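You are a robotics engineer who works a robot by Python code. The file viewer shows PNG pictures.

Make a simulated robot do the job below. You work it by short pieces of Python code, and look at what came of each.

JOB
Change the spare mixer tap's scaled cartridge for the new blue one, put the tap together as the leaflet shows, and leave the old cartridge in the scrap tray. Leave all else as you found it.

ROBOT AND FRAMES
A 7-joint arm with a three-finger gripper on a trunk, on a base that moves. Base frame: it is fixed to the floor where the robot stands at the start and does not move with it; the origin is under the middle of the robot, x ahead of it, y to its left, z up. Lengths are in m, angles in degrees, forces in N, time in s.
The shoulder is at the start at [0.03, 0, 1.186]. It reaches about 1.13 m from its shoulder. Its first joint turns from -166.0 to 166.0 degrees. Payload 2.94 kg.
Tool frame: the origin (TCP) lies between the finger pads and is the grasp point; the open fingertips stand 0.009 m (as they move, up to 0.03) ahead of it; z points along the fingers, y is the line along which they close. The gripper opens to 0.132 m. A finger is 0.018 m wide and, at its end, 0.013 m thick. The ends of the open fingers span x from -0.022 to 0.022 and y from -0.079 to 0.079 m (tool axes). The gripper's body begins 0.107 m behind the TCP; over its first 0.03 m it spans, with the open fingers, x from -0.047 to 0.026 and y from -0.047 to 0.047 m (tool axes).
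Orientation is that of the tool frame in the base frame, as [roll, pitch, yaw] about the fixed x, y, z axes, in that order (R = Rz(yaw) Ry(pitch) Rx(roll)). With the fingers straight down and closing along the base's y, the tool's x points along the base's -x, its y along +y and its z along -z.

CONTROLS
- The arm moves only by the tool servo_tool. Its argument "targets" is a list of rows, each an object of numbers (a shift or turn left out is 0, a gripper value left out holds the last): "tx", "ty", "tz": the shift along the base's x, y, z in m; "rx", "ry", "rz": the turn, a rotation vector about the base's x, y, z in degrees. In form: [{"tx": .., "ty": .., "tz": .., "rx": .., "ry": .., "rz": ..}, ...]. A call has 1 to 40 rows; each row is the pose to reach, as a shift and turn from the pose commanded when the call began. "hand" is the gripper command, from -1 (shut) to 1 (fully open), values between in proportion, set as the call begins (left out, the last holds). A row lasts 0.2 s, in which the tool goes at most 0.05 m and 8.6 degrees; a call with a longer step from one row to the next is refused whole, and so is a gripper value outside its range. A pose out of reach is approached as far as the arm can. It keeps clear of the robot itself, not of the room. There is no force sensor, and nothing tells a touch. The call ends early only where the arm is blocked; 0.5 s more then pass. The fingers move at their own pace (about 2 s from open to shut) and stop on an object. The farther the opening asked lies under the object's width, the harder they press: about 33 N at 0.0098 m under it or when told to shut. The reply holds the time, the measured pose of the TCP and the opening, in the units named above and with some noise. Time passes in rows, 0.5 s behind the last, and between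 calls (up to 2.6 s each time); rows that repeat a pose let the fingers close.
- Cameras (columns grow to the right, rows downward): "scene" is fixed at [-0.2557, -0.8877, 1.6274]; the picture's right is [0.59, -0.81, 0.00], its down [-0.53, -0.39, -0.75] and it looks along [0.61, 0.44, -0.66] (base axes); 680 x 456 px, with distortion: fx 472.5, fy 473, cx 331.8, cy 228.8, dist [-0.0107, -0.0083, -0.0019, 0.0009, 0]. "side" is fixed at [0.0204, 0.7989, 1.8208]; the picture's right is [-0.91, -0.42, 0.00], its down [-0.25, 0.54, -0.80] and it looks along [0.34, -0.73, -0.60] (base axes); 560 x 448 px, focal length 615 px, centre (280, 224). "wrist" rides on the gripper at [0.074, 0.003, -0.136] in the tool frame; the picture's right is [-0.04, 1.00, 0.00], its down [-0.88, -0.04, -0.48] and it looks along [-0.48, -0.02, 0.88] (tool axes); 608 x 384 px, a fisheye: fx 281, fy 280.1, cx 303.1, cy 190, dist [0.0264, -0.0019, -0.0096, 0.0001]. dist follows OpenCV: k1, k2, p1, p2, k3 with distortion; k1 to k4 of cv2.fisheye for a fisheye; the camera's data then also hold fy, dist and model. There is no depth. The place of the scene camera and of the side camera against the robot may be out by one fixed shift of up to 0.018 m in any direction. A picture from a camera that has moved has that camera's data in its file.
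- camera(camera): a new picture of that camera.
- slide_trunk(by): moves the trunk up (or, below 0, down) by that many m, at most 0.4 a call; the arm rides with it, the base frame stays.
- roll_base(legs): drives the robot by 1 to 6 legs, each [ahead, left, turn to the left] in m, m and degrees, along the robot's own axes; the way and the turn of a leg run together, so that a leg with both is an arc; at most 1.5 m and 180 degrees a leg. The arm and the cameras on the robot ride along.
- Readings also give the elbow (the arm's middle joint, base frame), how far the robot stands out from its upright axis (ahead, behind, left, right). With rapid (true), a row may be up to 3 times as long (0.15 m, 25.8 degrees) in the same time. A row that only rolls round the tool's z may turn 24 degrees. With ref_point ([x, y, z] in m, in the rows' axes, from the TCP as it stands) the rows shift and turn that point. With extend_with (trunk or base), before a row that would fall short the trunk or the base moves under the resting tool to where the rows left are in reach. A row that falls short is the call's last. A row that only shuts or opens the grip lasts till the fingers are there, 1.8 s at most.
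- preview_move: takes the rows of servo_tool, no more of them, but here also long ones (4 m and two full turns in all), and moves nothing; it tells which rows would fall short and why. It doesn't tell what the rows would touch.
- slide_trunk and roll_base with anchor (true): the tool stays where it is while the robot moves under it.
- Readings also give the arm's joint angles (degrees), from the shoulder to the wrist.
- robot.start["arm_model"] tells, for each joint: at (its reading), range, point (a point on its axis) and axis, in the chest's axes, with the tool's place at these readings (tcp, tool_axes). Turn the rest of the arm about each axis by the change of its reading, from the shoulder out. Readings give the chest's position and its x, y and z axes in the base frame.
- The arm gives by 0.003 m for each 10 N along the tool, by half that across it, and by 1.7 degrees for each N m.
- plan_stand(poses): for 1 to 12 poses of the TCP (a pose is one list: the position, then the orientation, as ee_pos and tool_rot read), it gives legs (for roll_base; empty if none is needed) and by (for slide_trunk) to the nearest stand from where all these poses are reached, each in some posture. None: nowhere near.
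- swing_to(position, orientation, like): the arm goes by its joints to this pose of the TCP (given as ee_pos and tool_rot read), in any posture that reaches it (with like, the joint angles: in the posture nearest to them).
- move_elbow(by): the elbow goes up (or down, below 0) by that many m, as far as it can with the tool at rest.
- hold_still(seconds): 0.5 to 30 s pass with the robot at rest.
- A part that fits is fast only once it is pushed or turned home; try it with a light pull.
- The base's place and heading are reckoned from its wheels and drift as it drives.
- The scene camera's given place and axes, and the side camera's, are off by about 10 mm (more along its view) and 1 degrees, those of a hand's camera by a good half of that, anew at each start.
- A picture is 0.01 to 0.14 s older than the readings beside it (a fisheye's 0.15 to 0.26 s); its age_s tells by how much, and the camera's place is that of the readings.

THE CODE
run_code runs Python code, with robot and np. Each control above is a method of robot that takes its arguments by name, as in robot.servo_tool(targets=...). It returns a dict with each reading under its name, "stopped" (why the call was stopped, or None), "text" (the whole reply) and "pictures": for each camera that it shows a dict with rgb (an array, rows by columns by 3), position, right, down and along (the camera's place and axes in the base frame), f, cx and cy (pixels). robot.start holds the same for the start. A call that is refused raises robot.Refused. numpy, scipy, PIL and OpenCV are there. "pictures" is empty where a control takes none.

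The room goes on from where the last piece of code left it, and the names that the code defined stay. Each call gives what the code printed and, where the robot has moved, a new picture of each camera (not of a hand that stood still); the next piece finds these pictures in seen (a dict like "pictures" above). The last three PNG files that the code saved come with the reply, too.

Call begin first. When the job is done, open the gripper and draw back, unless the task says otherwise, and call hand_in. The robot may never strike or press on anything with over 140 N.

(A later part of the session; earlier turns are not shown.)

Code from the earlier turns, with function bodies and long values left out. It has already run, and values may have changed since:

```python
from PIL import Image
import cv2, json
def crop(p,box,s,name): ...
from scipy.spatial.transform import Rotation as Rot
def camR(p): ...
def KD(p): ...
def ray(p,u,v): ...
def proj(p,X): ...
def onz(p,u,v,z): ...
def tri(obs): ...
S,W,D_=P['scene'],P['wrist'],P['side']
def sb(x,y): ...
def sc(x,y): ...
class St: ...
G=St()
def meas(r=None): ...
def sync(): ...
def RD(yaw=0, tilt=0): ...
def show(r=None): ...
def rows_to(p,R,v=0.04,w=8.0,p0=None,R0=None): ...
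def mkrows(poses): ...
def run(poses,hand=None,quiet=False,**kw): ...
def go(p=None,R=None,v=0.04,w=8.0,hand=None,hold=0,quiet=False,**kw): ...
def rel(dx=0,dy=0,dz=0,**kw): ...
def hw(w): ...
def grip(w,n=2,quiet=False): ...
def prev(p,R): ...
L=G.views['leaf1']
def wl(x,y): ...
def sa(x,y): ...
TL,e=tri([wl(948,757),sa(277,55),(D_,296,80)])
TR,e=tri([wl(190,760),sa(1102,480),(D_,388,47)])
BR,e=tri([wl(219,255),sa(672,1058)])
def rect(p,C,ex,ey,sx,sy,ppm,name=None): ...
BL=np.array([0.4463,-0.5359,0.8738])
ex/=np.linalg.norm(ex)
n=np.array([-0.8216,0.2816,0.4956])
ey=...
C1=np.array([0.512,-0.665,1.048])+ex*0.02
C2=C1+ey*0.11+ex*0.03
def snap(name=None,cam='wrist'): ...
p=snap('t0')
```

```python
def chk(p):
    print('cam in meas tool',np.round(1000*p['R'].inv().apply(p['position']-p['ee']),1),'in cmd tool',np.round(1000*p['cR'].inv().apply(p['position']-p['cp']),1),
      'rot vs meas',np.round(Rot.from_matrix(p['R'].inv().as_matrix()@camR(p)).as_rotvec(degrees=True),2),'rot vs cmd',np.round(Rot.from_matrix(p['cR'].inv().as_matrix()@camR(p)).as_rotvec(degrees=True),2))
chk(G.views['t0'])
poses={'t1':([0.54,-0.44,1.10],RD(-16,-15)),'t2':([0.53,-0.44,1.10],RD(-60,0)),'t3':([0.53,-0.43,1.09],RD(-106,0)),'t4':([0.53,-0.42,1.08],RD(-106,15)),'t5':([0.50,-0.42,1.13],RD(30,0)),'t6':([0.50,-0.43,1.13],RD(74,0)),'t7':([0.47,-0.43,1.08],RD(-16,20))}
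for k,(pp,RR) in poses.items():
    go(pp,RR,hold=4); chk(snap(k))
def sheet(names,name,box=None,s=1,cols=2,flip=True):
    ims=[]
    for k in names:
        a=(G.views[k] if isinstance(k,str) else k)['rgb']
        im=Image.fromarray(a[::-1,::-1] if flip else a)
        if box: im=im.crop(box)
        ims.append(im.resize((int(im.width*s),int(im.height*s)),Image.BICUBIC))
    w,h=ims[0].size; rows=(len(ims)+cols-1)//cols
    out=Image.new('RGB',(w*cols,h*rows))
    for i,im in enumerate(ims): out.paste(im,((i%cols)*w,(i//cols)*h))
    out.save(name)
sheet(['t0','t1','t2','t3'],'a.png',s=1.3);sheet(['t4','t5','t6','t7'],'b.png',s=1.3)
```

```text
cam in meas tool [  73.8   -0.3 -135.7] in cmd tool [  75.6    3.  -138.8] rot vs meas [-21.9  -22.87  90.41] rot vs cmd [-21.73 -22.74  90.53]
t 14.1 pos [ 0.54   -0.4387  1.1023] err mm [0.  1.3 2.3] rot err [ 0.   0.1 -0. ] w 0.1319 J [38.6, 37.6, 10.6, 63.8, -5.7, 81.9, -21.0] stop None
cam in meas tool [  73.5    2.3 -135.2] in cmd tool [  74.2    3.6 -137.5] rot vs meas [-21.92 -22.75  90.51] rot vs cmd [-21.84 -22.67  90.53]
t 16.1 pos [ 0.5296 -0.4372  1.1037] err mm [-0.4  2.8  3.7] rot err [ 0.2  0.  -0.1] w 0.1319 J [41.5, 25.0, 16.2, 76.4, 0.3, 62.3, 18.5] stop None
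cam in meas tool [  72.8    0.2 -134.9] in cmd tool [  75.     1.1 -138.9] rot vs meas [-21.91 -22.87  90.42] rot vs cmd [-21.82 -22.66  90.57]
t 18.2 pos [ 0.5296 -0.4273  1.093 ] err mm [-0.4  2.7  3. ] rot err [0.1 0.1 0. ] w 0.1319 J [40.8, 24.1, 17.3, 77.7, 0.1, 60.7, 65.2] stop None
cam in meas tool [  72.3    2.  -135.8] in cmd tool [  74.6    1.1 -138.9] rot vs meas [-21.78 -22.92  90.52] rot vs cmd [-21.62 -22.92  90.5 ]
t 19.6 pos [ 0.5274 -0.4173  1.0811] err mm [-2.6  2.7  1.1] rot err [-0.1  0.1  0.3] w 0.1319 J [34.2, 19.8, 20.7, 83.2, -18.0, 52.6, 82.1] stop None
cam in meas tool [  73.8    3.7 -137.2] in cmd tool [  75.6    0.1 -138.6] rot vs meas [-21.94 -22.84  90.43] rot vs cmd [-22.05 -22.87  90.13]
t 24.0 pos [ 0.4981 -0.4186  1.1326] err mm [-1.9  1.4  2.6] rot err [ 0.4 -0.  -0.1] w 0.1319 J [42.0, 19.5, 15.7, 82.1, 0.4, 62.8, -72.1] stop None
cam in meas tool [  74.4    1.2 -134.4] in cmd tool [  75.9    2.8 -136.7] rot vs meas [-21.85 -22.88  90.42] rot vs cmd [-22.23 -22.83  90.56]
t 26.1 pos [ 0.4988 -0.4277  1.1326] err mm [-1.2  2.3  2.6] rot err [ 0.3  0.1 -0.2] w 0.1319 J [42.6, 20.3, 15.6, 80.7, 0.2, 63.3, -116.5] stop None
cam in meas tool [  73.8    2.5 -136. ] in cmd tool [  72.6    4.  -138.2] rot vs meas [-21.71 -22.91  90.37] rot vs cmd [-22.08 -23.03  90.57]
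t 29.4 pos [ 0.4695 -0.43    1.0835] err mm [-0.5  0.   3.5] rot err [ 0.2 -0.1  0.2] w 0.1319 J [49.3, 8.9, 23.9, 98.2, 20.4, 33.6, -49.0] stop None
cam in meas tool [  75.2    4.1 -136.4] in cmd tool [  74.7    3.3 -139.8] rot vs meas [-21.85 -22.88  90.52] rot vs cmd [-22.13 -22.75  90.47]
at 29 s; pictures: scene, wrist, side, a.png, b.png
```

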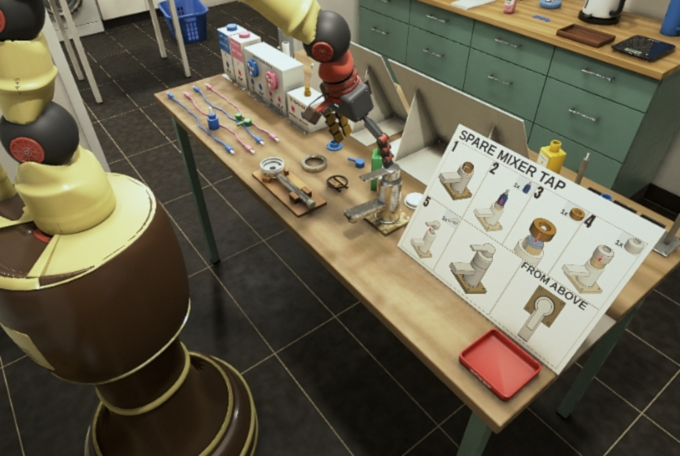

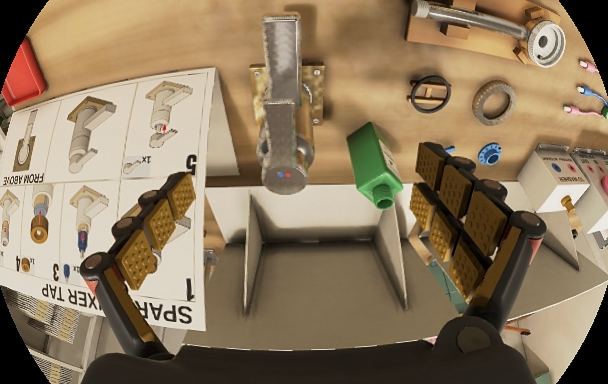

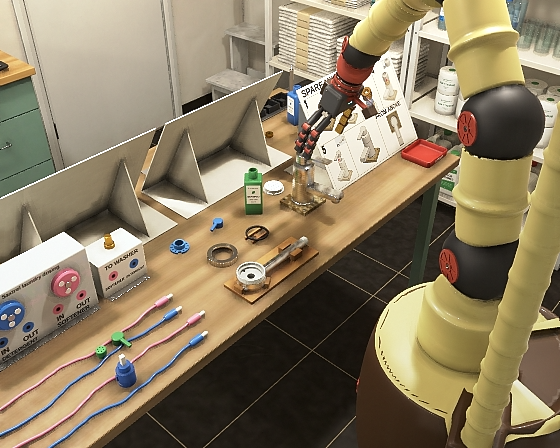

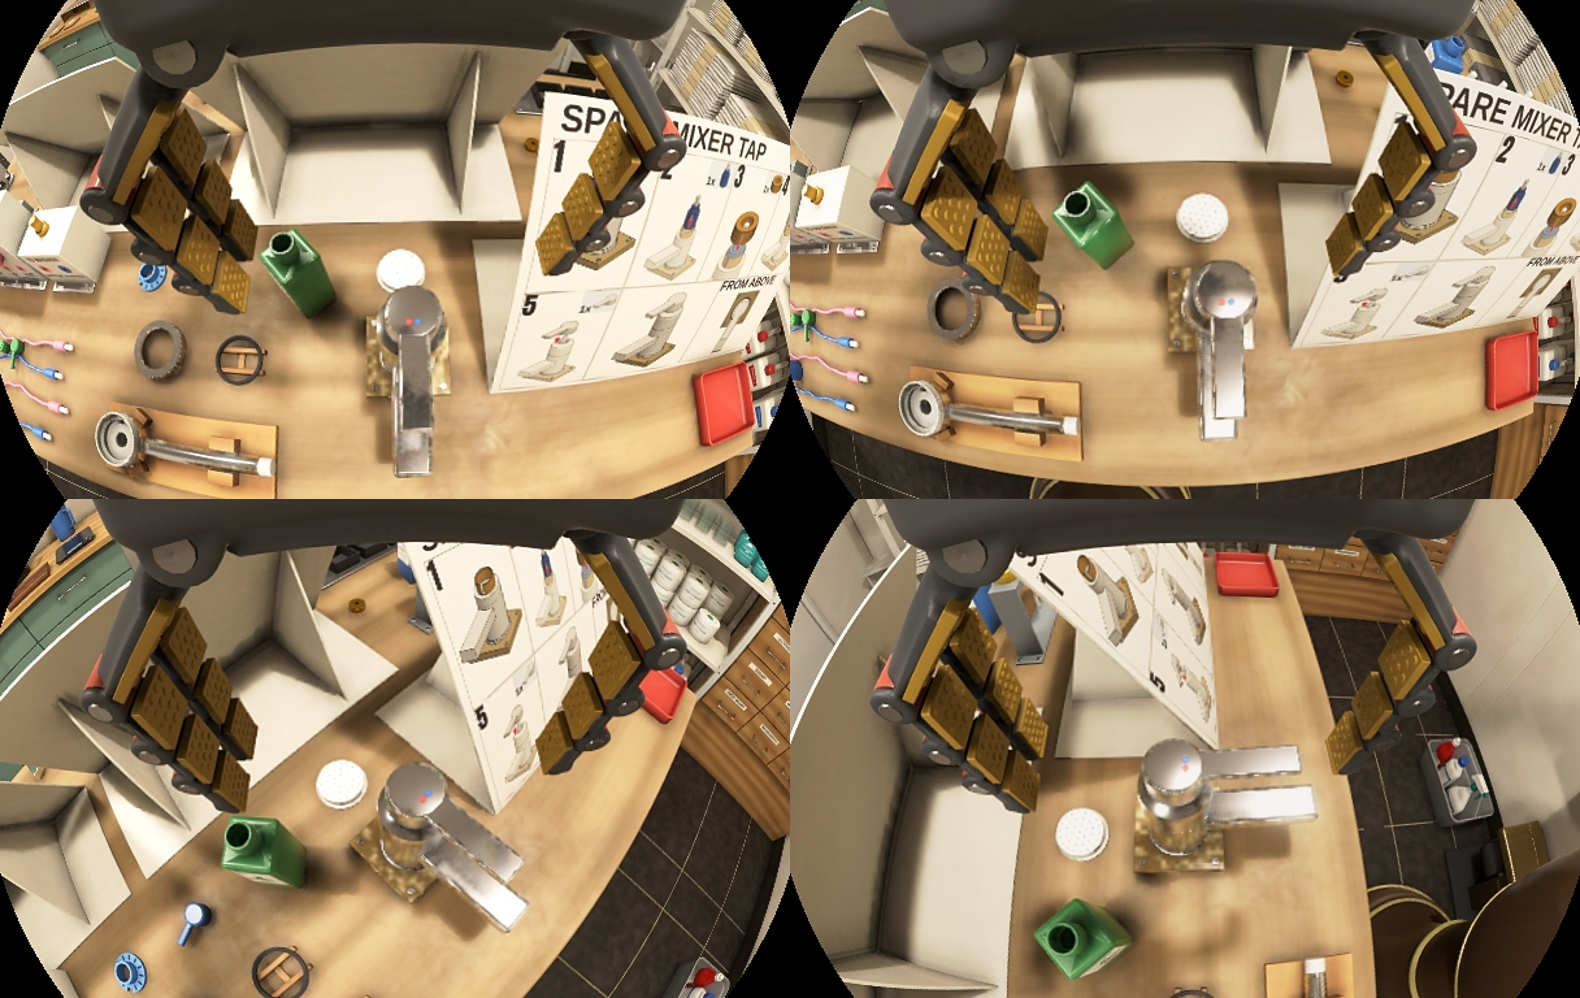

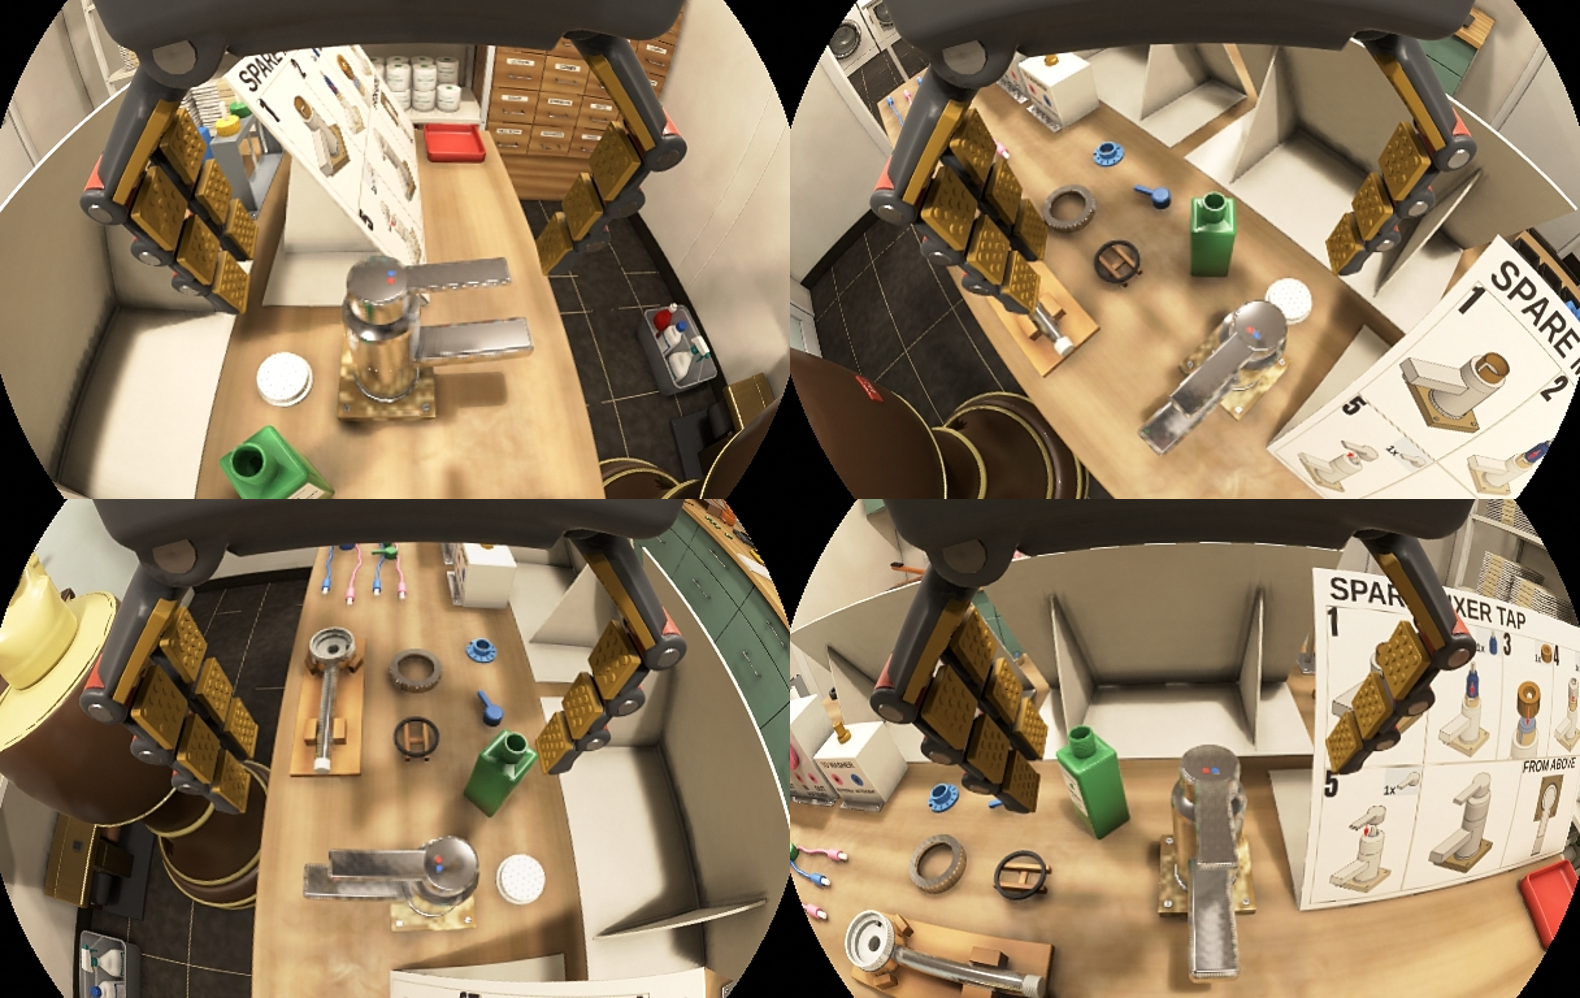

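```python
from scipy.optimize import least_squares
mask=np.full((384,608),255,np.uint8)
cv2.fillPoly(mask,[np.array([(70,384),(95,335),(72,255),(115,225),(175,162),(200,170),(202,205),(150,290),(175,338),(440,335),(462,305),(405,215),(412,135),(450,138),(552,210),(552,245),(530,335),(560,384)])],0)
yy,xx=np.mgrid[:384,:608]; mask[np.hypot(xx-303,yy-190)>285]=0
sift=cv2.SIFT_create(contrastThreshold=0.015)
def feats(p,m=None):
    g=cv2.cvtColor(p['rgb'],cv2.COLOR_RGB2GRAY); g=cv2.resize(g,None,fx=2,fy=2,interpolation=cv2.INTER_CUBIC)
    k,d=sift.detectAndCompute(g,cv2.resize(mask if m is None else m,None,fx=2,fy=2,interpolation=cv2.INTER_NEAREST))
    uv=(np.array([q.pt for q in k])-0.25+0.5)/2-0.5
    d=np.sqrt(d/d.sum(1,keepdims=True))
    return uv,d
def nrm(p,uv):
    K,D=KD(p); xd=(uv[:,0]-K[0,2])/K[0,0]; yd=(uv[:,1]-K[1,2])/K[1,1]; td=np.hypot(xd,yd)+1e-12; th=td.copy()
    for _ in range(10): th=td/(1+D[0]*th**2+D[1]*th**4+D[2]*th**6+D[3]*th**8)
    return np.stack([np.sin(th)*xd/td,np.sin(th)*yd/td,np.cos(th)],1)
names=['t%d'%i for i in range(8)]
F={k:feats(G.views[k]) for k in names}
def match(a,b):
    pa,pb=G.views[a],G.views[b]; ua,da=F[a]; ub,db=F[b]
    ra=nrm(pa,ua)@camR(pa).T; rb=nrm(pb,ub)@camR(pb).T
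    M=da@db.T; j=M.argmax(1); i=np.arange(len(ua)); best=M[i,j]; M2=M.copy(); M2[i,j]=-1; sec=M2.max(1)
    ok=(M.argmax(0)[j]==i)&(np.sqrt(2-2*best+1e-6)<0.8*np.sqrt(2-2*sec+1e-6))
    out=[]
    for a_,b_ in zip(i[ok],j[ok]):
        A=np.stack([ra[a_],-rb[b_]],1); t,*_=np.linalg.lstsq(A,pb['position']-pa['position'],rcond=None)
        Xa=pa['position']+t[0]*ra[a_];Xb=pb['position']+t[1]*rb[b_]
        if t.min()>0.1 and t.max()<0.9 and np.linalg.norm(Xa-Xb)<0.012: out.append((a_,b_))
    return out
def tracks(names):
    par={}
    def find(x):
        while par.setdefault(x,x)!=x: x=par[x]
        return x
    for i,a in enumerate(names):
        for b in names[i+1:]:
            m=match(a,b)
            for x,y in m: par[find((a,tuple(F[a][0][x])))]=find((b,tuple(F[b][0][y])))
    T={}
    for x in list(par): T.setdefault(find(x),[]).append(x)
    return [t for t in T.values() if len(set(v for v,_ in t))==len(t)]
TR_=tracks(names); print(len(TR_),np.bincount([len(t) for t in TR_]))
def dots(p):
    a=p['rgb'].astype(float); out=[]
    uv0=proj(p,[0.52,-0.455,1.02]); m=np.hypot(xx-uv0[0],yy-uv0[1])<30
    for sc_ in (a[...,0]-(a[...,1]+a[...,2])/2-0.5*np.abs(a[...,1]-a[...,2])*2, a[...,2]-a[...,0]):
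        s=cv2.GaussianBlur(sc_,(0,0),1)*m; v,u=np.unravel_index(s.argmax(),s.shape)
        w=np.clip(sc_-0.4*s.max(),0,None)*(np.hypot(xx-u,yy-v)<5); out.append(((w*xx).sum()/w.sum(),(w*yy).sum()/w.sum()))
    return out
DD={k:dots(G.views[k]) for k in names}
for j in (0,1): print(tri([(G.views[k],*DD[k][j]) for k in names]))
```

```text
1278 [  0   0 893 225 113  30  13   4]
(array([ 0.5189, -0.4592,  1.0107]), [0.0015, 0.0006, 0.0019, 0.0024, 0.0013, 0.0032, 0.0024, 0.0021])
(array([ 0.517 , -0.4651,  1.0107]), [0.0014, 0.0004, 0.0019, 0.0025, 0.0012, 0.0032, 0.0025, 0.0021])
at 29 s; pictures: none, as the robot has not moved
```

```python
from scipy.sparse import lil_matrix
def pcam(c,p):
    K,D=KD(p); r=np.hypot(c[:,0],c[:,1])+1e-12; th=np.arctan2(r,c[:,2])
    td=th*(1+D[0]*th**2+D[1]*th**4+D[2]*th**6+D[3]*th**8)
    return np.stack([K[0,0]*td*c[:,0]/r+K[0,2],K[1,1]*td*c[:,1]/r+K[1,2]],1)
def BA(names,T,sp=0.001,sr=0.1,he0=None,fixhe=False):
    nv=len(names); idx={k:i for i,k in enumerate(names)}
    X0=np.array([tri([(G.views[v],*uv) for v,uv in t])[0] for t in T])
    vi=np.array([idx[v] for t in T for v,uv in t]); pi=np.array([i for i,t in enumerate(T) for _ in t]); UV=np.array([uv for t in T for v,uv in t])
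    C0=np.array([G.views[k]['position'] for k in names]); R0=np.array([camR(G.views[k]) for k in names]); p0=G.views[names[0]]
    he0=np.zeros(6) if he0 is None else he0
    def cams(x):
        he=x[:6]; pv=x[6:6+6*nv].reshape(nv,6)
        C=C0+R0@he[:3]*1e-3+pv[:,:3]*1e-3
        R=Rot.from_rotvec(pv[:,3:],degrees=True).as_matrix()@R0@Rot.from_rotvec(he[3:],degrees=True).as_matrix()
        return C,R,pv,he
    def res(x):
        C,R,pv,he=cams(x); X=x[6+6*nv:].reshape(-1,3)*1e-3
        c=np.einsum('ni,nij->nj',X[pi]-C[vi],R[vi]); e=(pcam(c,p0)-UV)/0.4
        e=e/np.sqrt(np.sqrt(1+(e**2).sum(1,keepdims=True)/2))
        return np.r_[e.ravel(),(pv/np.r_[[sp*1e3]*3,[sr]*3]).ravel(),(he-he0)/np.r_[[6.]*3,[0.7]*3]*(1000 if fixhe else 1)]
    x=np.r_[he0,np.zeros(6*nv),X0.ravel()*1e3]; no=len(UV)
    A=lil_matrix((2*no+6*nv+6,len(x)),dtype=int)
    for o in range(no):
        for r in (2*o,2*o+1):
            A[r,:6]=1;A[r,6+6*vi[o]:12+6*vi[o]]=1;A[r,6+6*nv+3*pi[o]:9+6*nv+3*pi[o]]=1
    for i in range(6*nv): A[2*no+i,6+i]=1
    for i in range(6): A[2*no+6*nv+i,i]=1
    from scipy.optimize._numdiff import approx_derivative,group_columns
    import scipy.sparse as sps, scipy.sparse.linalg as spl
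    A=A.tocsr(); gr=group_columns(A); lam=1e-4
    for it in range(25):
        r=res(x); J=approx_derivative(res,x,method='2-point',abs_step=1e-4,sparsity=(A,gr),f0=r); H=(J.T@J).tocsc()
        for _ in range(6):
            dx=-spl.spsolve(H+lam*sps.identity(len(x),format='csc'),J.T@r)
            if (res(x+dx)**2).sum()<(r**2).sum(): x=x+dx; lam/=3; break
            lam=lam*10+1e-3
    C,R,pv,he=cams(x); X=x[6+6*nv:].reshape(-1,3)*1e-3
    c=np.einsum('ni,nij->nj',X[pi]-C[vi],R[vi]); e=np.linalg.norm(pcam(c,p0)-UV,axis=1)
    terr=np.array([e[pi==i].max() for i in range(len(T))])
    return dict(C=C,R=R,pv=pv,he=he,X=X,e=e,terr=terr)
T=[t for t in TR_ if len(t)>=3]+[[(k,DD[k][j]) for k in names] for j in (0,1)]
B=BA(names,T); print(np.median(B['e']),B['he'])
T=[t for t,e in zip(T,B['terr']) if e<1.2]
B=BA(names,T); print(len(T),np.median(B['e']),B['he']); print(np.round(B['pv'],2)); print(B['X'][-2:],B['terr'][-2:])
for i,k in enumerate(names):
    p=G.views[k]; print(k,np.round(1000*p['R'].inv().apply(B['C'][i]-p['ee']),1),np.round(1000*p['cR'].inv().apply(B['C'][i]-p['cp']),1),np.round(Rot.from_matrix(p['R'].inv().as_matrix()@B['R'][i]).as_rotvec(degrees=True),2))
z=B['X'][:,2]; print(np.histogram(z[(z>0.84)&(z<0.9)],bins=30))
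```

```text
0.24074678225151722 [ 0.1405  0.2743  6.6319 -0.0838  0.4796 -0.1458]
300 0.19668528173257524 [-0.1369  0.1777  5.6717 -0.1099  0.527  -0.1491]
[[ 0.62  0.87  0.09 -0.01 -0.02 -0.02]
 [-1.03 -0.33  1.02 -0.06 -0.06 -0.01]
 [ 0.5  -0.34 -0.73  0.05  0.02 -0.06]
 [ 0.31 -0.06  0.03 -0.04 -0.    0.01]
 [-0.56 -0.3  -0.14  0.07  0.   -0.06]
 [ 0.47  1.03  0.58  0.06  0.02  0.04]
 [ 0.46 -0.39 -0.31 -0.    0.02  0.05]
 [-0.73 -0.46 -0.52 -0.04  0.02  0.05]]
[[ 0.52   -0.4573  1.0135]
 [ 0.5182 -0.4629  1.0135]] [0.488 0.32 ]
t0 [  70.6    0.4 -130.9] [  72.5    3.7 -134. ] [-22.37 -22.59  90.13]
t1 [  71.8    1.5 -131.1] [  72.5    2.7 -133.3] [-22.4  -22.54  90.22]
t2 [  69.4    0.2 -129.3] [  71.6    1.1 -133.3] [-22.33 -22.54  90.19]
t3 [  69.5    2.  -130.9] [  71.8    1.1 -134. ] [-22.27 -22.63  90.21]
t4 [  70.5    2.9 -132. ] [  72.3   -0.6 -133.4] [-22.31 -22.54  90.19]
t5 [  70.7    1.6 -130. ] [  72.1    3.2 -132.4] [-22.37 -22.53  90.1 ]
t6 [  71.2    1.6 -130.8] [  70.     3.2 -133. ] [-22.18 -22.58  90.04]
t7 [  73.1    3.2 -131.2] [  72.6    2.4 -134.6] [-22.29 -22.58  90.17]
(array([ 3,  5,  5,  4, 12,  4,  9,  7,  7,  9,  9, 17,  3,  2,  8,  3,  1,
        3,  5,  3,  1,  1,  0,  4,  4,  3,  2,  1,  3,  3]), array([0.8521, 0.8537, 0.8553, 0.8568, 0.8584, 0.8599, 0.8615, 0.863 ,
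       0.8646, 0.8662, 0.8677, 0.8693, 0.8708, 0.8724, 0.8739, 0.8755,
       0.8771, 0.8786, 0.8802, 0.8817, 0.8833, 0.8848, 0.8864, 0.888 ,
       0.8895, 0.8911, 0.8926, 0.8942, 0.8957, 0.8973, 0.8988]))
at 29 s; pictures: none, as the robot has not moved
```

```python
HE=B['he'].copy()
for i,k in enumerate(names):
    p=G.views[k]; p['raw']=(p['position'].copy(),camR(p).copy())
    p['position']=B['C'][i]; p['right'],p['down'],p['along']=B['R'][i].T
OFF=np.array([-0.0011,0.0016,0.0029]); G.p=G.p+OFF
# landmark map
LM=[];LD=[]
for t,X,e in zip(T[:-2],B['X'][:-2],B['terr'][:-2]):
    for v,uv in t:
        j=np.argmin(np.abs(F[v][0]-np.array(uv)).sum(1)); LM.append(X); LD.append(F[v][1][j])
LM=np.array(LM);LD=np.array(LD)
CT=np.array([0.0711,0.0016,-0.1309]); RC=Rot.from_rotvec([-22.315,-22.57,90.17],degrees=True)
def fixcam(p):
    R0=camR(p); p['raw']=(p['position'].copy(),R0.copy())
    p['position']=p['position']+R0@HE[:3]*1e-3
    p['right'],p['down'],p['along']=(R0@Rot.from_rotvec(HE[3:],degrees=True).as_matrix()).T
def setcam(p,C,R): p['position']=np.array(C); p['right'],p['down'],p['along']=np.array(R).T
def toolof(p):
    R=Rot.from_matrix(camR(p))*RC.inv(); return p['position']-R.apply(CT),R
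def snap(name=None,cam='wrist'):
    r=robot.camera(camera=cam); p=r['pictures'][cam]
    if 'ee_pos' in r: G.last=r
    p['ee'],p['R']=meas(); p['w']=G.last['gripper_width']; p['cp']=G.p.copy(); p['cR']=G.R
    if cam=='wrist': fixcam(p)
    if name: G.views[name]=p
    return p
def top(p,C,size,ppm,yaw=0,grid=0.01):
    # picture up = heading yaw; right = heading yaw-90
    a=np.radians(yaw); f=np.array([np.cos(a),np.sin(a),0]); r=np.array([np.sin(a),-np.cos(a),0])
    im=rect(p,C,r,-f,size,size,ppm).copy(); n=im.shape[0]
    if grid:
        for i in range(-int(size/2/grid),int(size/2/grid)+1):
            for j in range(-int(size/2/grid),int(size/2/grid)+1):
                cv2.drawMarker(im,(int(round(size/2*ppm+i*grid*ppm)),int(round(size/2*ppm+j*grid*ppm))),(0,255,0) if (i or j) else (255,0,255),cv2.MARKER_CROSS,5 if (i or j) else 15,1)
    return im
def tile(ims,name,cols=2):
    h=max(i.shape[0] for i in ims);w=max(i.shape[1] for i in ims);rows=(len(ims)+cols-1)//cols
    out=np.zeros((h*rows,w*cols,3),np.uint8)
    for i,im in enumerate(ims): out[(i//cols)*h:(i//cols)*h+im.shape[0],(i%cols)*w:(i%cols)*w+im.shape[1]]=im
    Image.fromarray(out).save(name)
tile([top(G.views[k],[0.505,-0.4555,1.0135],0.12,4000,-18) for k in ['t0','t1','t2','t3','t5','t6']],'a.png',3)
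tile([top(G.views[k],[0.527,-0.4627,0.875],0.12,4000,-18) for k in ['t0','t1','t3','t4','t6','t7']],'b.png',3)
```

```text
at 29 s; pictures: a.png, b.png
```

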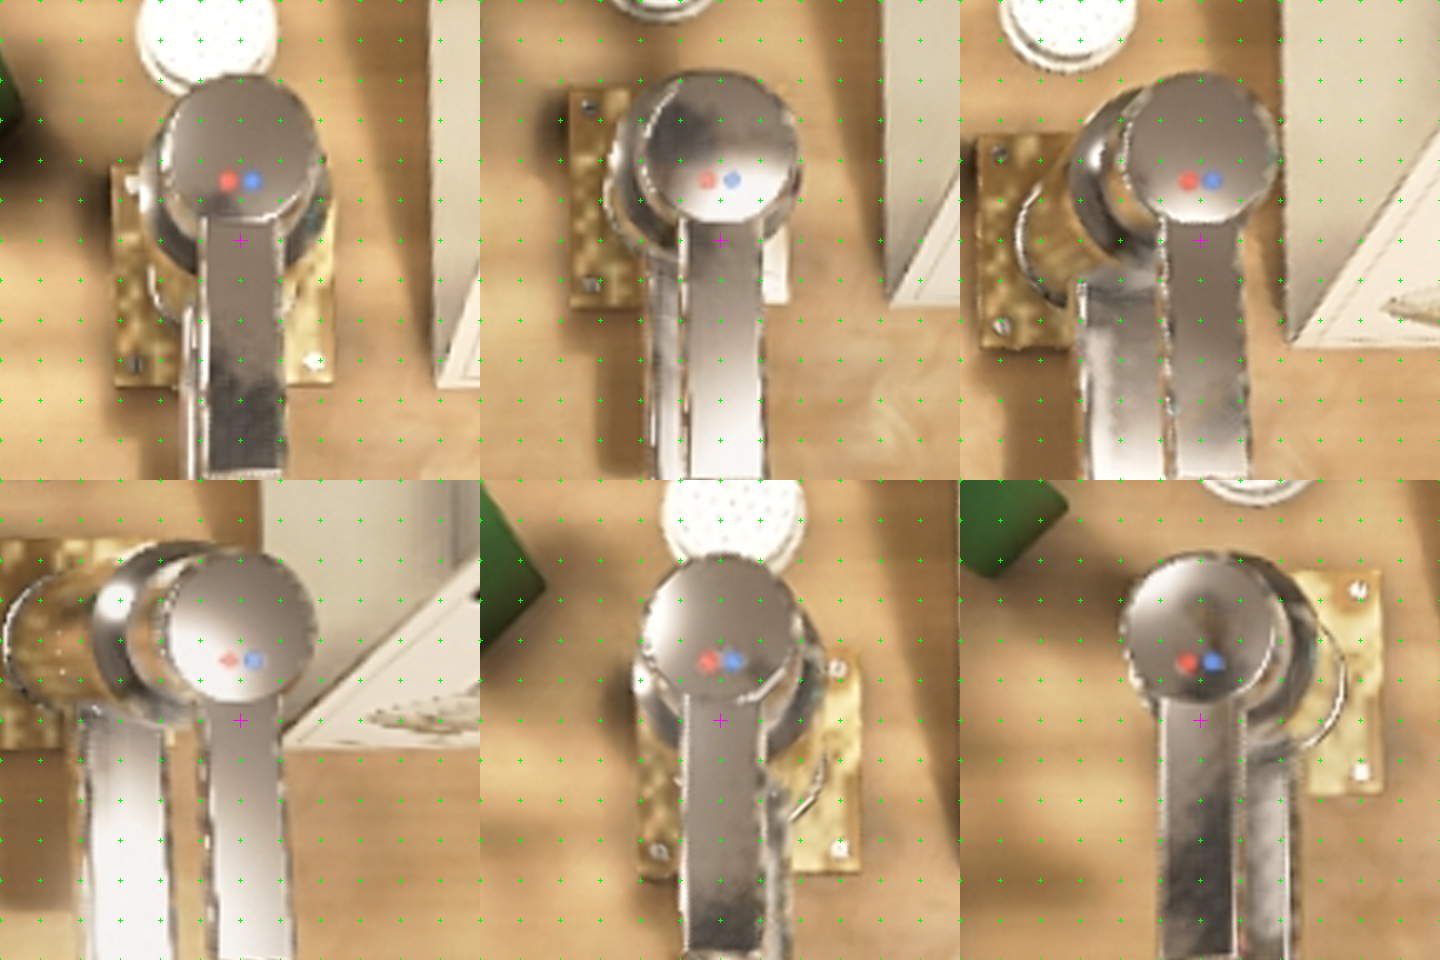

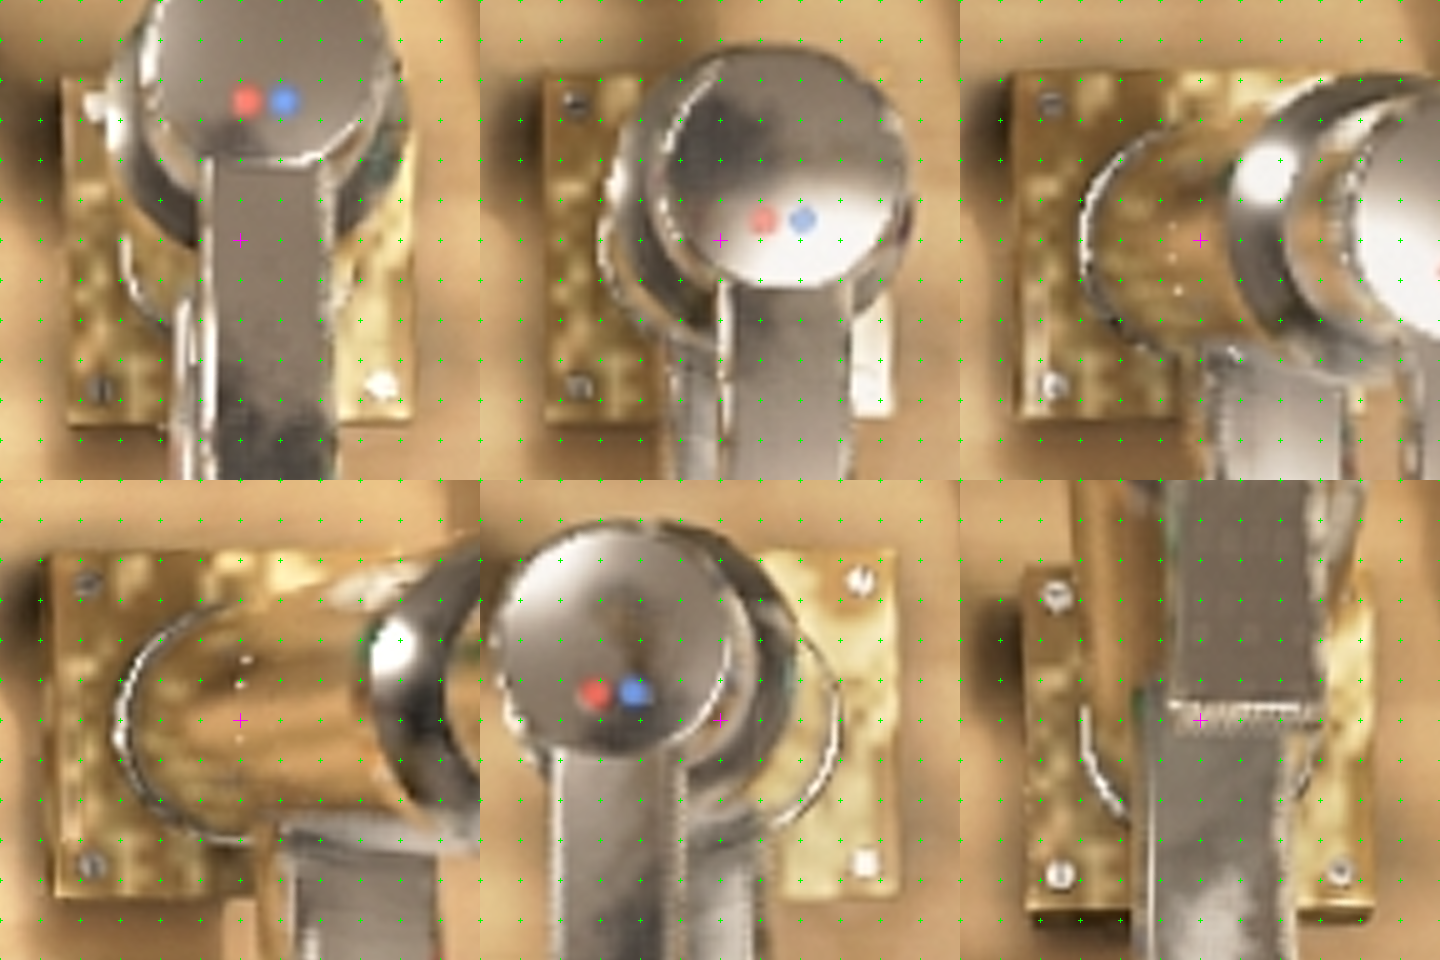

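```python
AX=np.array([0.5270,-0.4627]); YAW=-17.0
go([0.40,-0.60,1.10],RD(-17,0),hold=2)
for w in (0.09,0.07,0.05,0.038,0.02):
    grip(w,4); snap('g%d'%round(w*1000))
    G.views['gs%d'%round(w*1000)]=robot.camera(camera='scene')['pictures']['scene']
sheet(['g90','g70','g50','g38'],'a.png',box=(150,20,460,280),s=2.5)
sheet(['gs90','gs70','gs50','gs38','gs20'],'b.png',box=(340,60,480,220),s=3.5,cols=3,flip=False)
```

```text
t 31.2 pos [ 0.3994 -0.5997  1.0999] err mm [-0.6  0.3 -0.1] rot err [ 0.1  0.3 -0.1] w 0.1319 J [58.3, 32.4, 12.6, 70.0, -0.2, 64.9, -41.2] stop None
t 33.0 pos [ 0.3995 -0.5999  1.1002] err mm [-0.5  0.1  0.2] rot err [-0.2  0.1 -0.1] w 0.0902 J [58.4, 32.1, 12.7, 70.3, 0.0, 64.5, -41.3] stop None
t 34.6 pos [ 0.3996 -0.5995  1.1002] err mm [-0.4  0.5  0.2] rot err [-0.2  0.1 -0.1] w 0.0698 J [58.4, 32.1, 12.7, 70.3, 0.0, 64.6, -41.3] stop None
t 36.2 pos [ 0.4005 -0.5987  1.1001] err mm [0.5 1.3 0.1] rot err [-0.1  0.1 -0.1] w 0.0501 J [58.3, 32.3, 12.6, 70.1, 0.0, 64.8, -41.3] stop None
t 37.6 pos [ 0.3994 -0.5992  1.0993] err mm [-0.6  0.8 -0.7] rot err [ 0.1  0.2 -0.1] w 0.0379 J [58.4, 32.4, 12.6, 70.0, -0.1, 64.9, -41.3] stop None
t 39.2 pos [ 0.3995 -0.5988  1.0993] err mm [-0.5  1.2 -0.7] rot err [ 0.2  0.3 -0.1] w 0.0201 J [58.4, 32.4, 12.6, 70.0, -0.1, 65.0, -41.3] stop None
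at 39 s; pictures: scene, wrist, side, a.png, b.png
```

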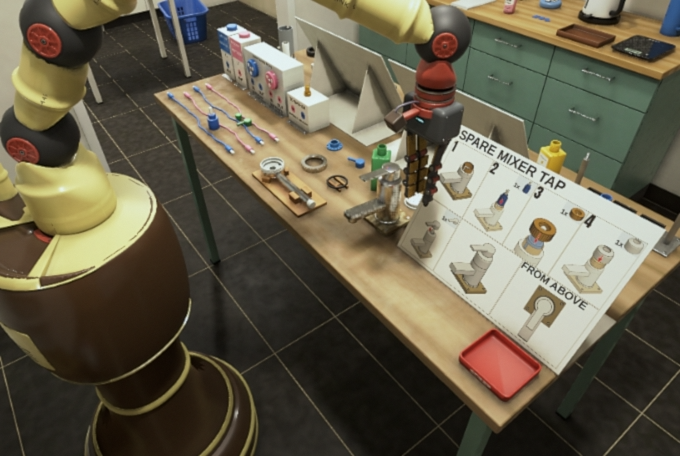

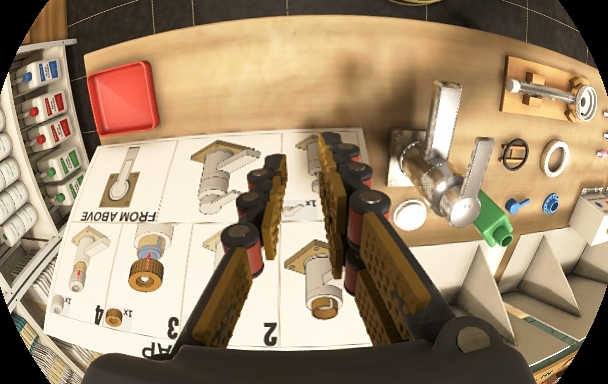

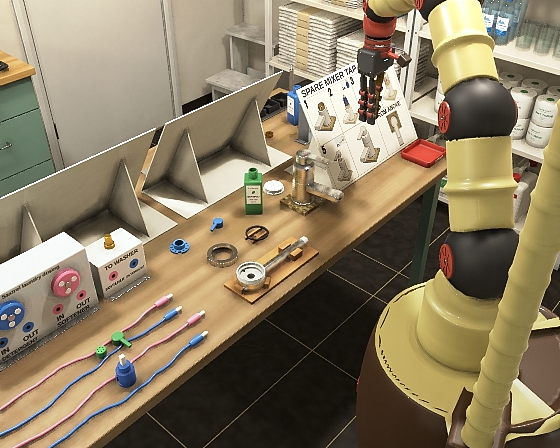

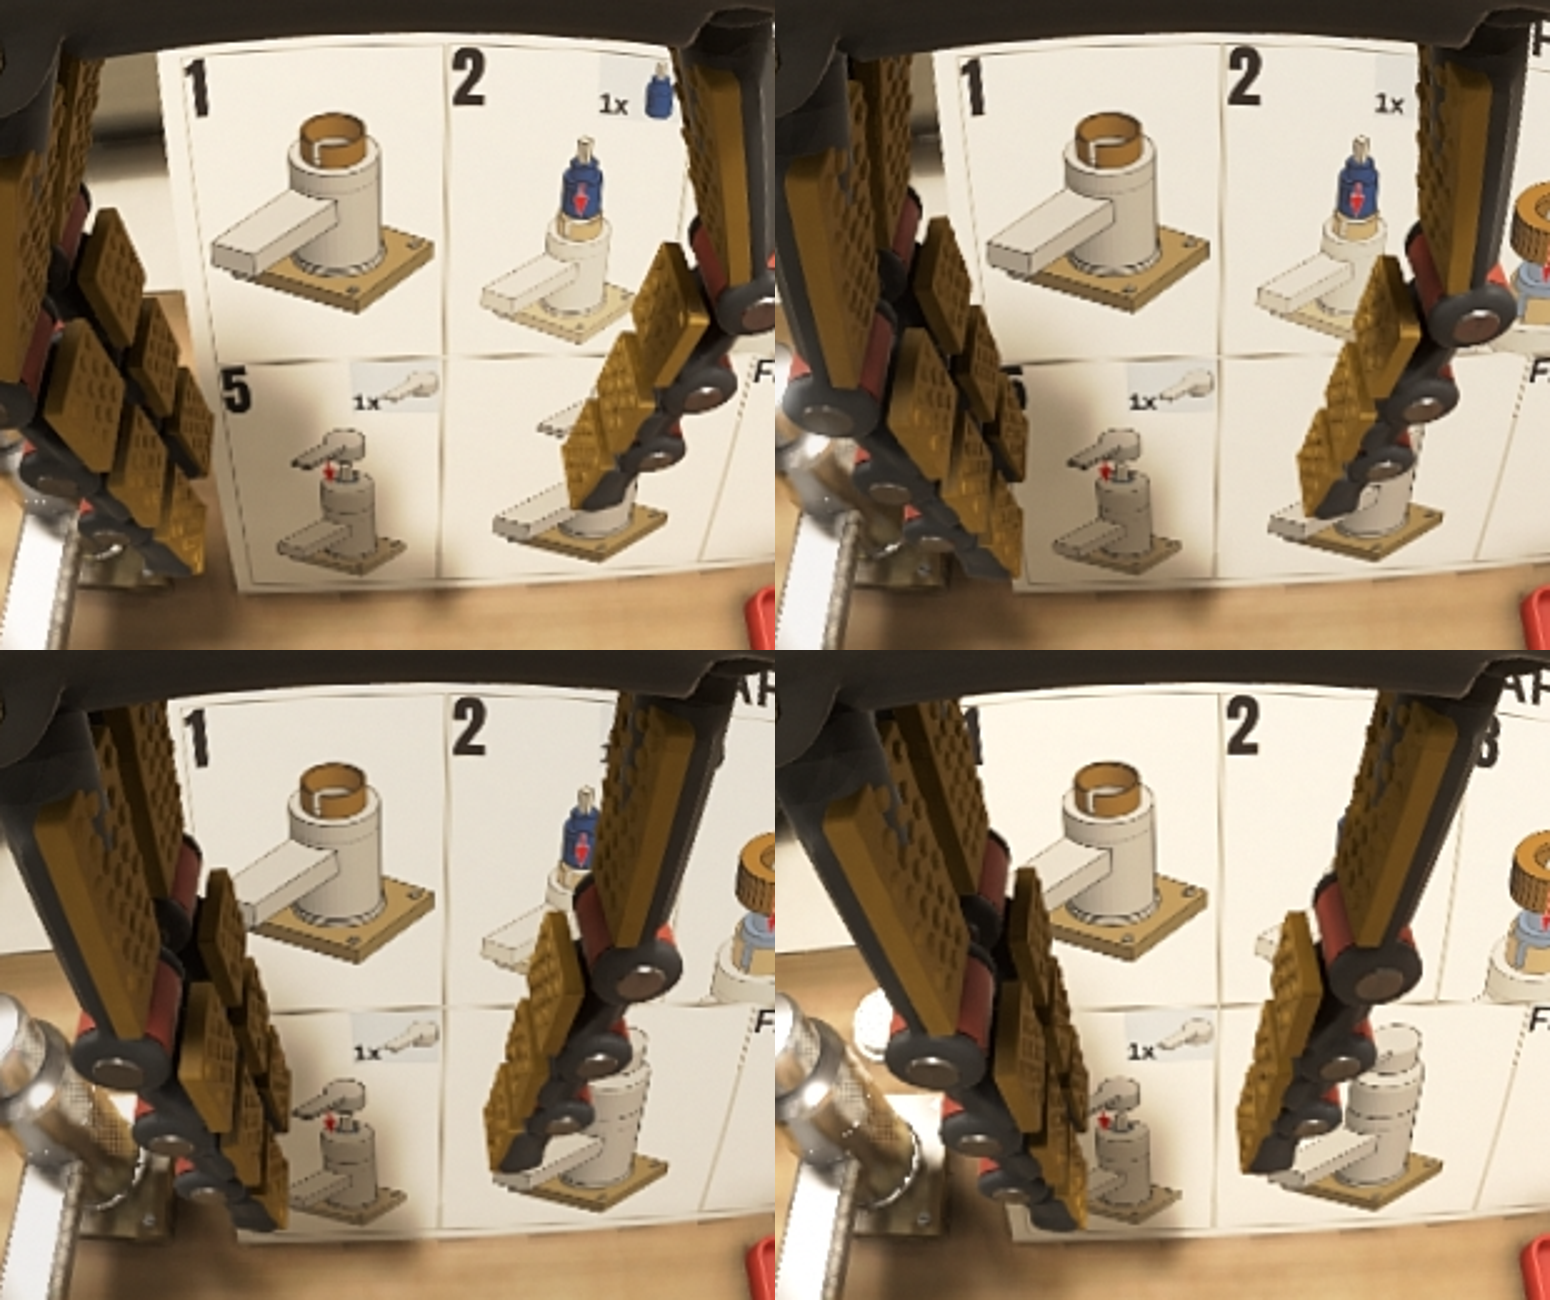

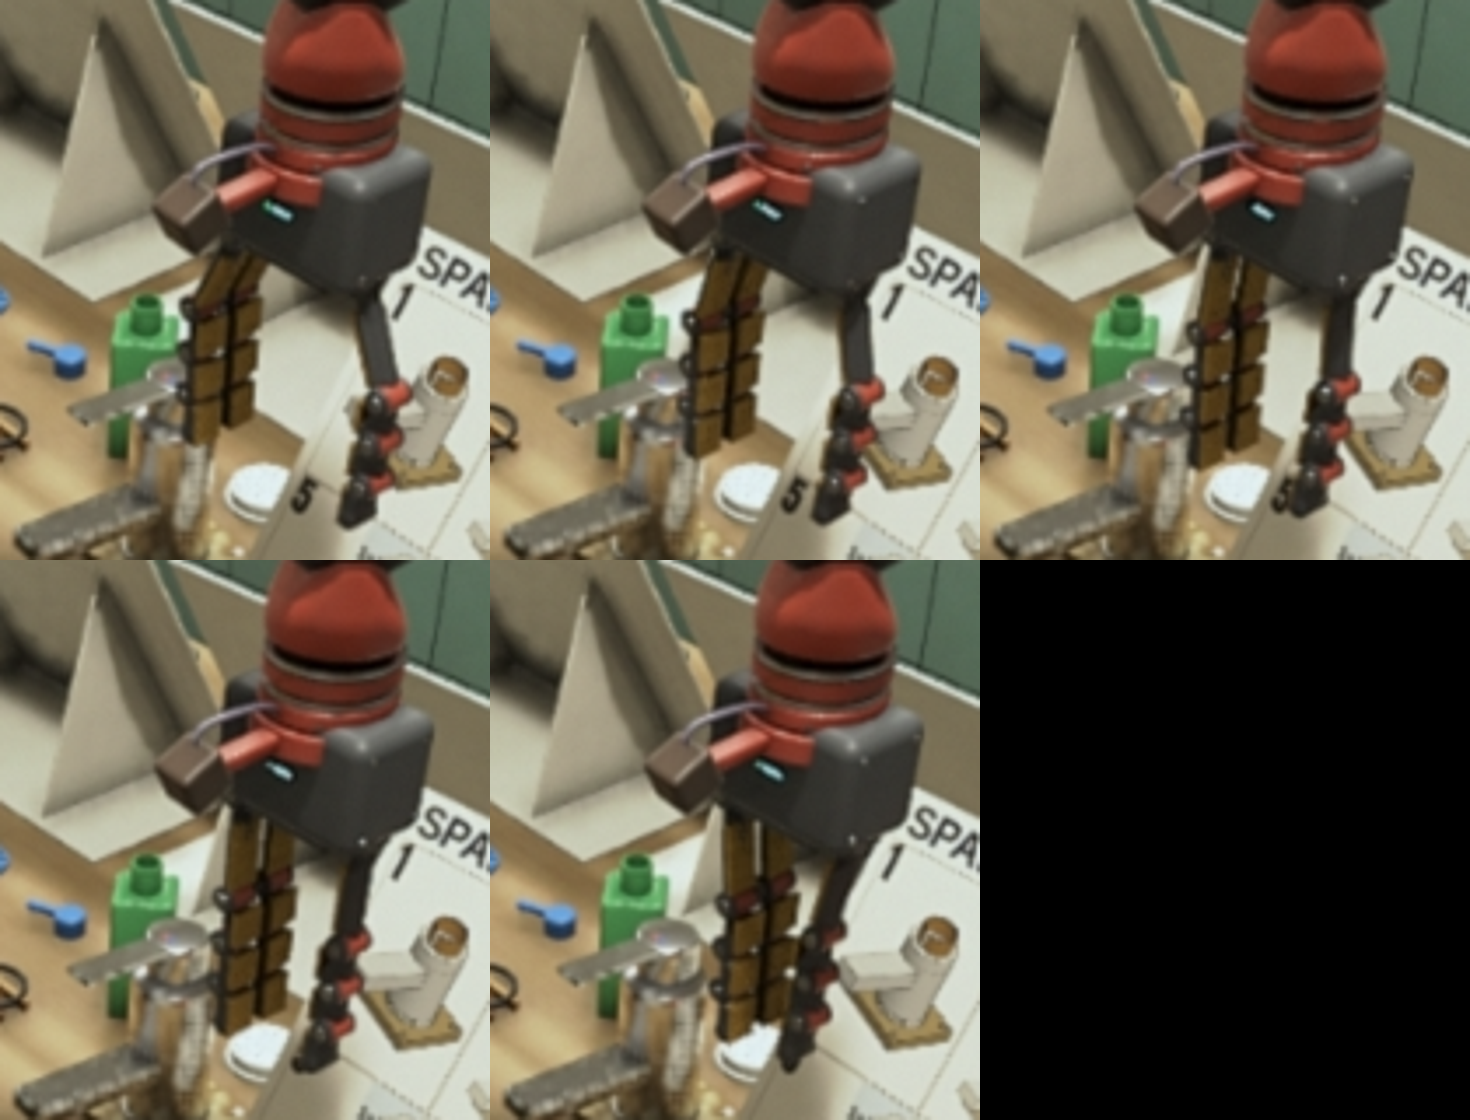

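```python
PT=dict(G.views['t0']); setcam(PT,CT,RC.as_matrix())
def unflip(X,Y,box,s): return 607-(box[0]+(X+0.5)/s-0.5),383-(box[1]+(Y+0.5)/s-0.5)
def onplane(p,u,v,n,d0):
    o,d=ray(p,u,v); n=np.array(n,float); return o+d*(d0-o@n)/(d@n)
for w,th,db,box,s in [(132,(1078,603),(153,722),(150,60),4),(90,(572,505),(203,575),(150,20),2.5),(70,(533,515),(245,580),(150,20),2.5),(50,(493,522),(285,580),(150,20),2.5),(38,(467,522),(310,580),(150,20),2.5)]:
    print(w,'x-plane: thumb',1000*onplane(PT,*unflip(*th,box,s),[1,0,0],0.009),'dbl',1000*onplane(PT,*unflip(*db,box,s),[1,0,0],0.022),
      'y-plane:',1000*onplane(PT,*unflip(*th,box,s),[0,1,0],-w/2000),1000*onplane(PT,*unflip(*db,box,s),[0,1,0],w/2000))
print('thumb far',1000*onplane(PT,*unflip(1050,503,(150,60),4),[0,1,0],-0.066),'dbl near finger far',1000*onplane(PT,*unflip(172,605,(150,60),4),[0,1,0],0.066),'far finger',1000*onplane(PT,*unflip(177,562,(150,60),4),[0,1,0],0.066),1000*onplane(PT,*unflip(193,458,(150,60),4),[0,1,0],0.066))
grip(0.132,4)
go([0.44,-0.46,1.10],RD(-17,0),quiet=True)
go([0.50,-0.37,1.075],RD(-85,35),hold=4); snap('s1')
go([0.44,-0.41,1.07],RD(-55,40),hold=4); snap('s2')
def side(p,C,sx,sy,ppm,grid=0.01):
    d=np.array(C)[:2]-p['position'][:2]; d/=np.linalg.norm(d); r=np.array([d[1],-d[0],0])
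    im=rect(p,C,r,[0,0,-1],sx,sy,ppm).copy()
    for j in range(-int(sy/2/grid),int(sy/2/grid)+1):
        y=int(round(sy/2*ppm+j*grid*ppm)); cv2.putText(im,'%.3f'%(C[2]-j*grid),(0,y+4),0,0.4,(0,255,0),1)
        for i in range(-int(sx/2/grid)+1,int(sx/2/grid)+1):
            cv2.drawMarker(im,(int(round(sx/2*ppm+i*grid*ppm)),y),(0,255,0) if i else (255,0,255),cv2.MARKER_CROSS,5,1)
    return im
tile([side(G.views[k],[*AX,0.95],0.12,0.2,4500) for k in ['s1','s2','leaf3']if 1],'a.png',3)
```

```text
132 x-plane: thumb [  9.     -66.6332   9.8895] dbl [22.     65.1006  9.735 ] y-plane: [  9.5763 -66.       8.5829] [21.3046 66.     11.7269]
90 x-plane: thumb [  9.     -44.9406  23.6391] dbl [22.     44.4247 27.5336] y-plane: [  8.9207 -45.      23.8363] [21.3403 45.     29.6621]
70 x-plane: thumb [  9.     -36.1488  28.8883] dbl [22.     34.9874 32.0178] y-plane: [ 10.8899 -35.      24.0253] [21.9815 35.     32.0793]
50 x-plane: thumb [  9.     -26.5313  32.3121] dbl [22.     25.2063 32.5701] y-plane: [ 12.3803 -25.      23.428 ] [22.4291 25.     31.1417]
38 x-plane: thumb [  9.     -19.8724  31.4316] dbl [22.     19.1502 33.0379] y-plane: [ 11.5231 -19.      24.8361] [22.4203 19.     31.6347]
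thumb far [ -7.8398 -66.       9.9596] dbl near finger far [ 2.5017 66.     12.8783] far finger [-4.4041 66.     12.3252] [-22.6212  66.      11.7866]
t 41.8 pos [ 0.3998 -0.5991  1.0996] err mm [-0.2  0.9 -0.4] rot err [-0.1  0.  -0.1] w 0.1316 J [58.3, 32.1, 12.7, 70.4, -0.2, 64.4, -41.2] stop None
t 47.2 pos [ 0.5    -0.3697  1.075 ] err mm [0.  0.3 0. ] rot err [-0.1 -0.1  0.2] w 0.1316 J [25.5, 0.2, 40.3, 94.3, -53.0, 38.1, 100.3] stop None
t 49.1 pos [ 0.4389 -0.4106  1.0701] err mm [-1.1 -0.6  0.1] rot err [-0.2  0.3  0. ] w 0.1316 J [41.0, -15.3, 51.5, 103.0, -79.1, 9.2, 89.6] stop None
at 49 s; pictures: scene, wrist, side, a.png
```

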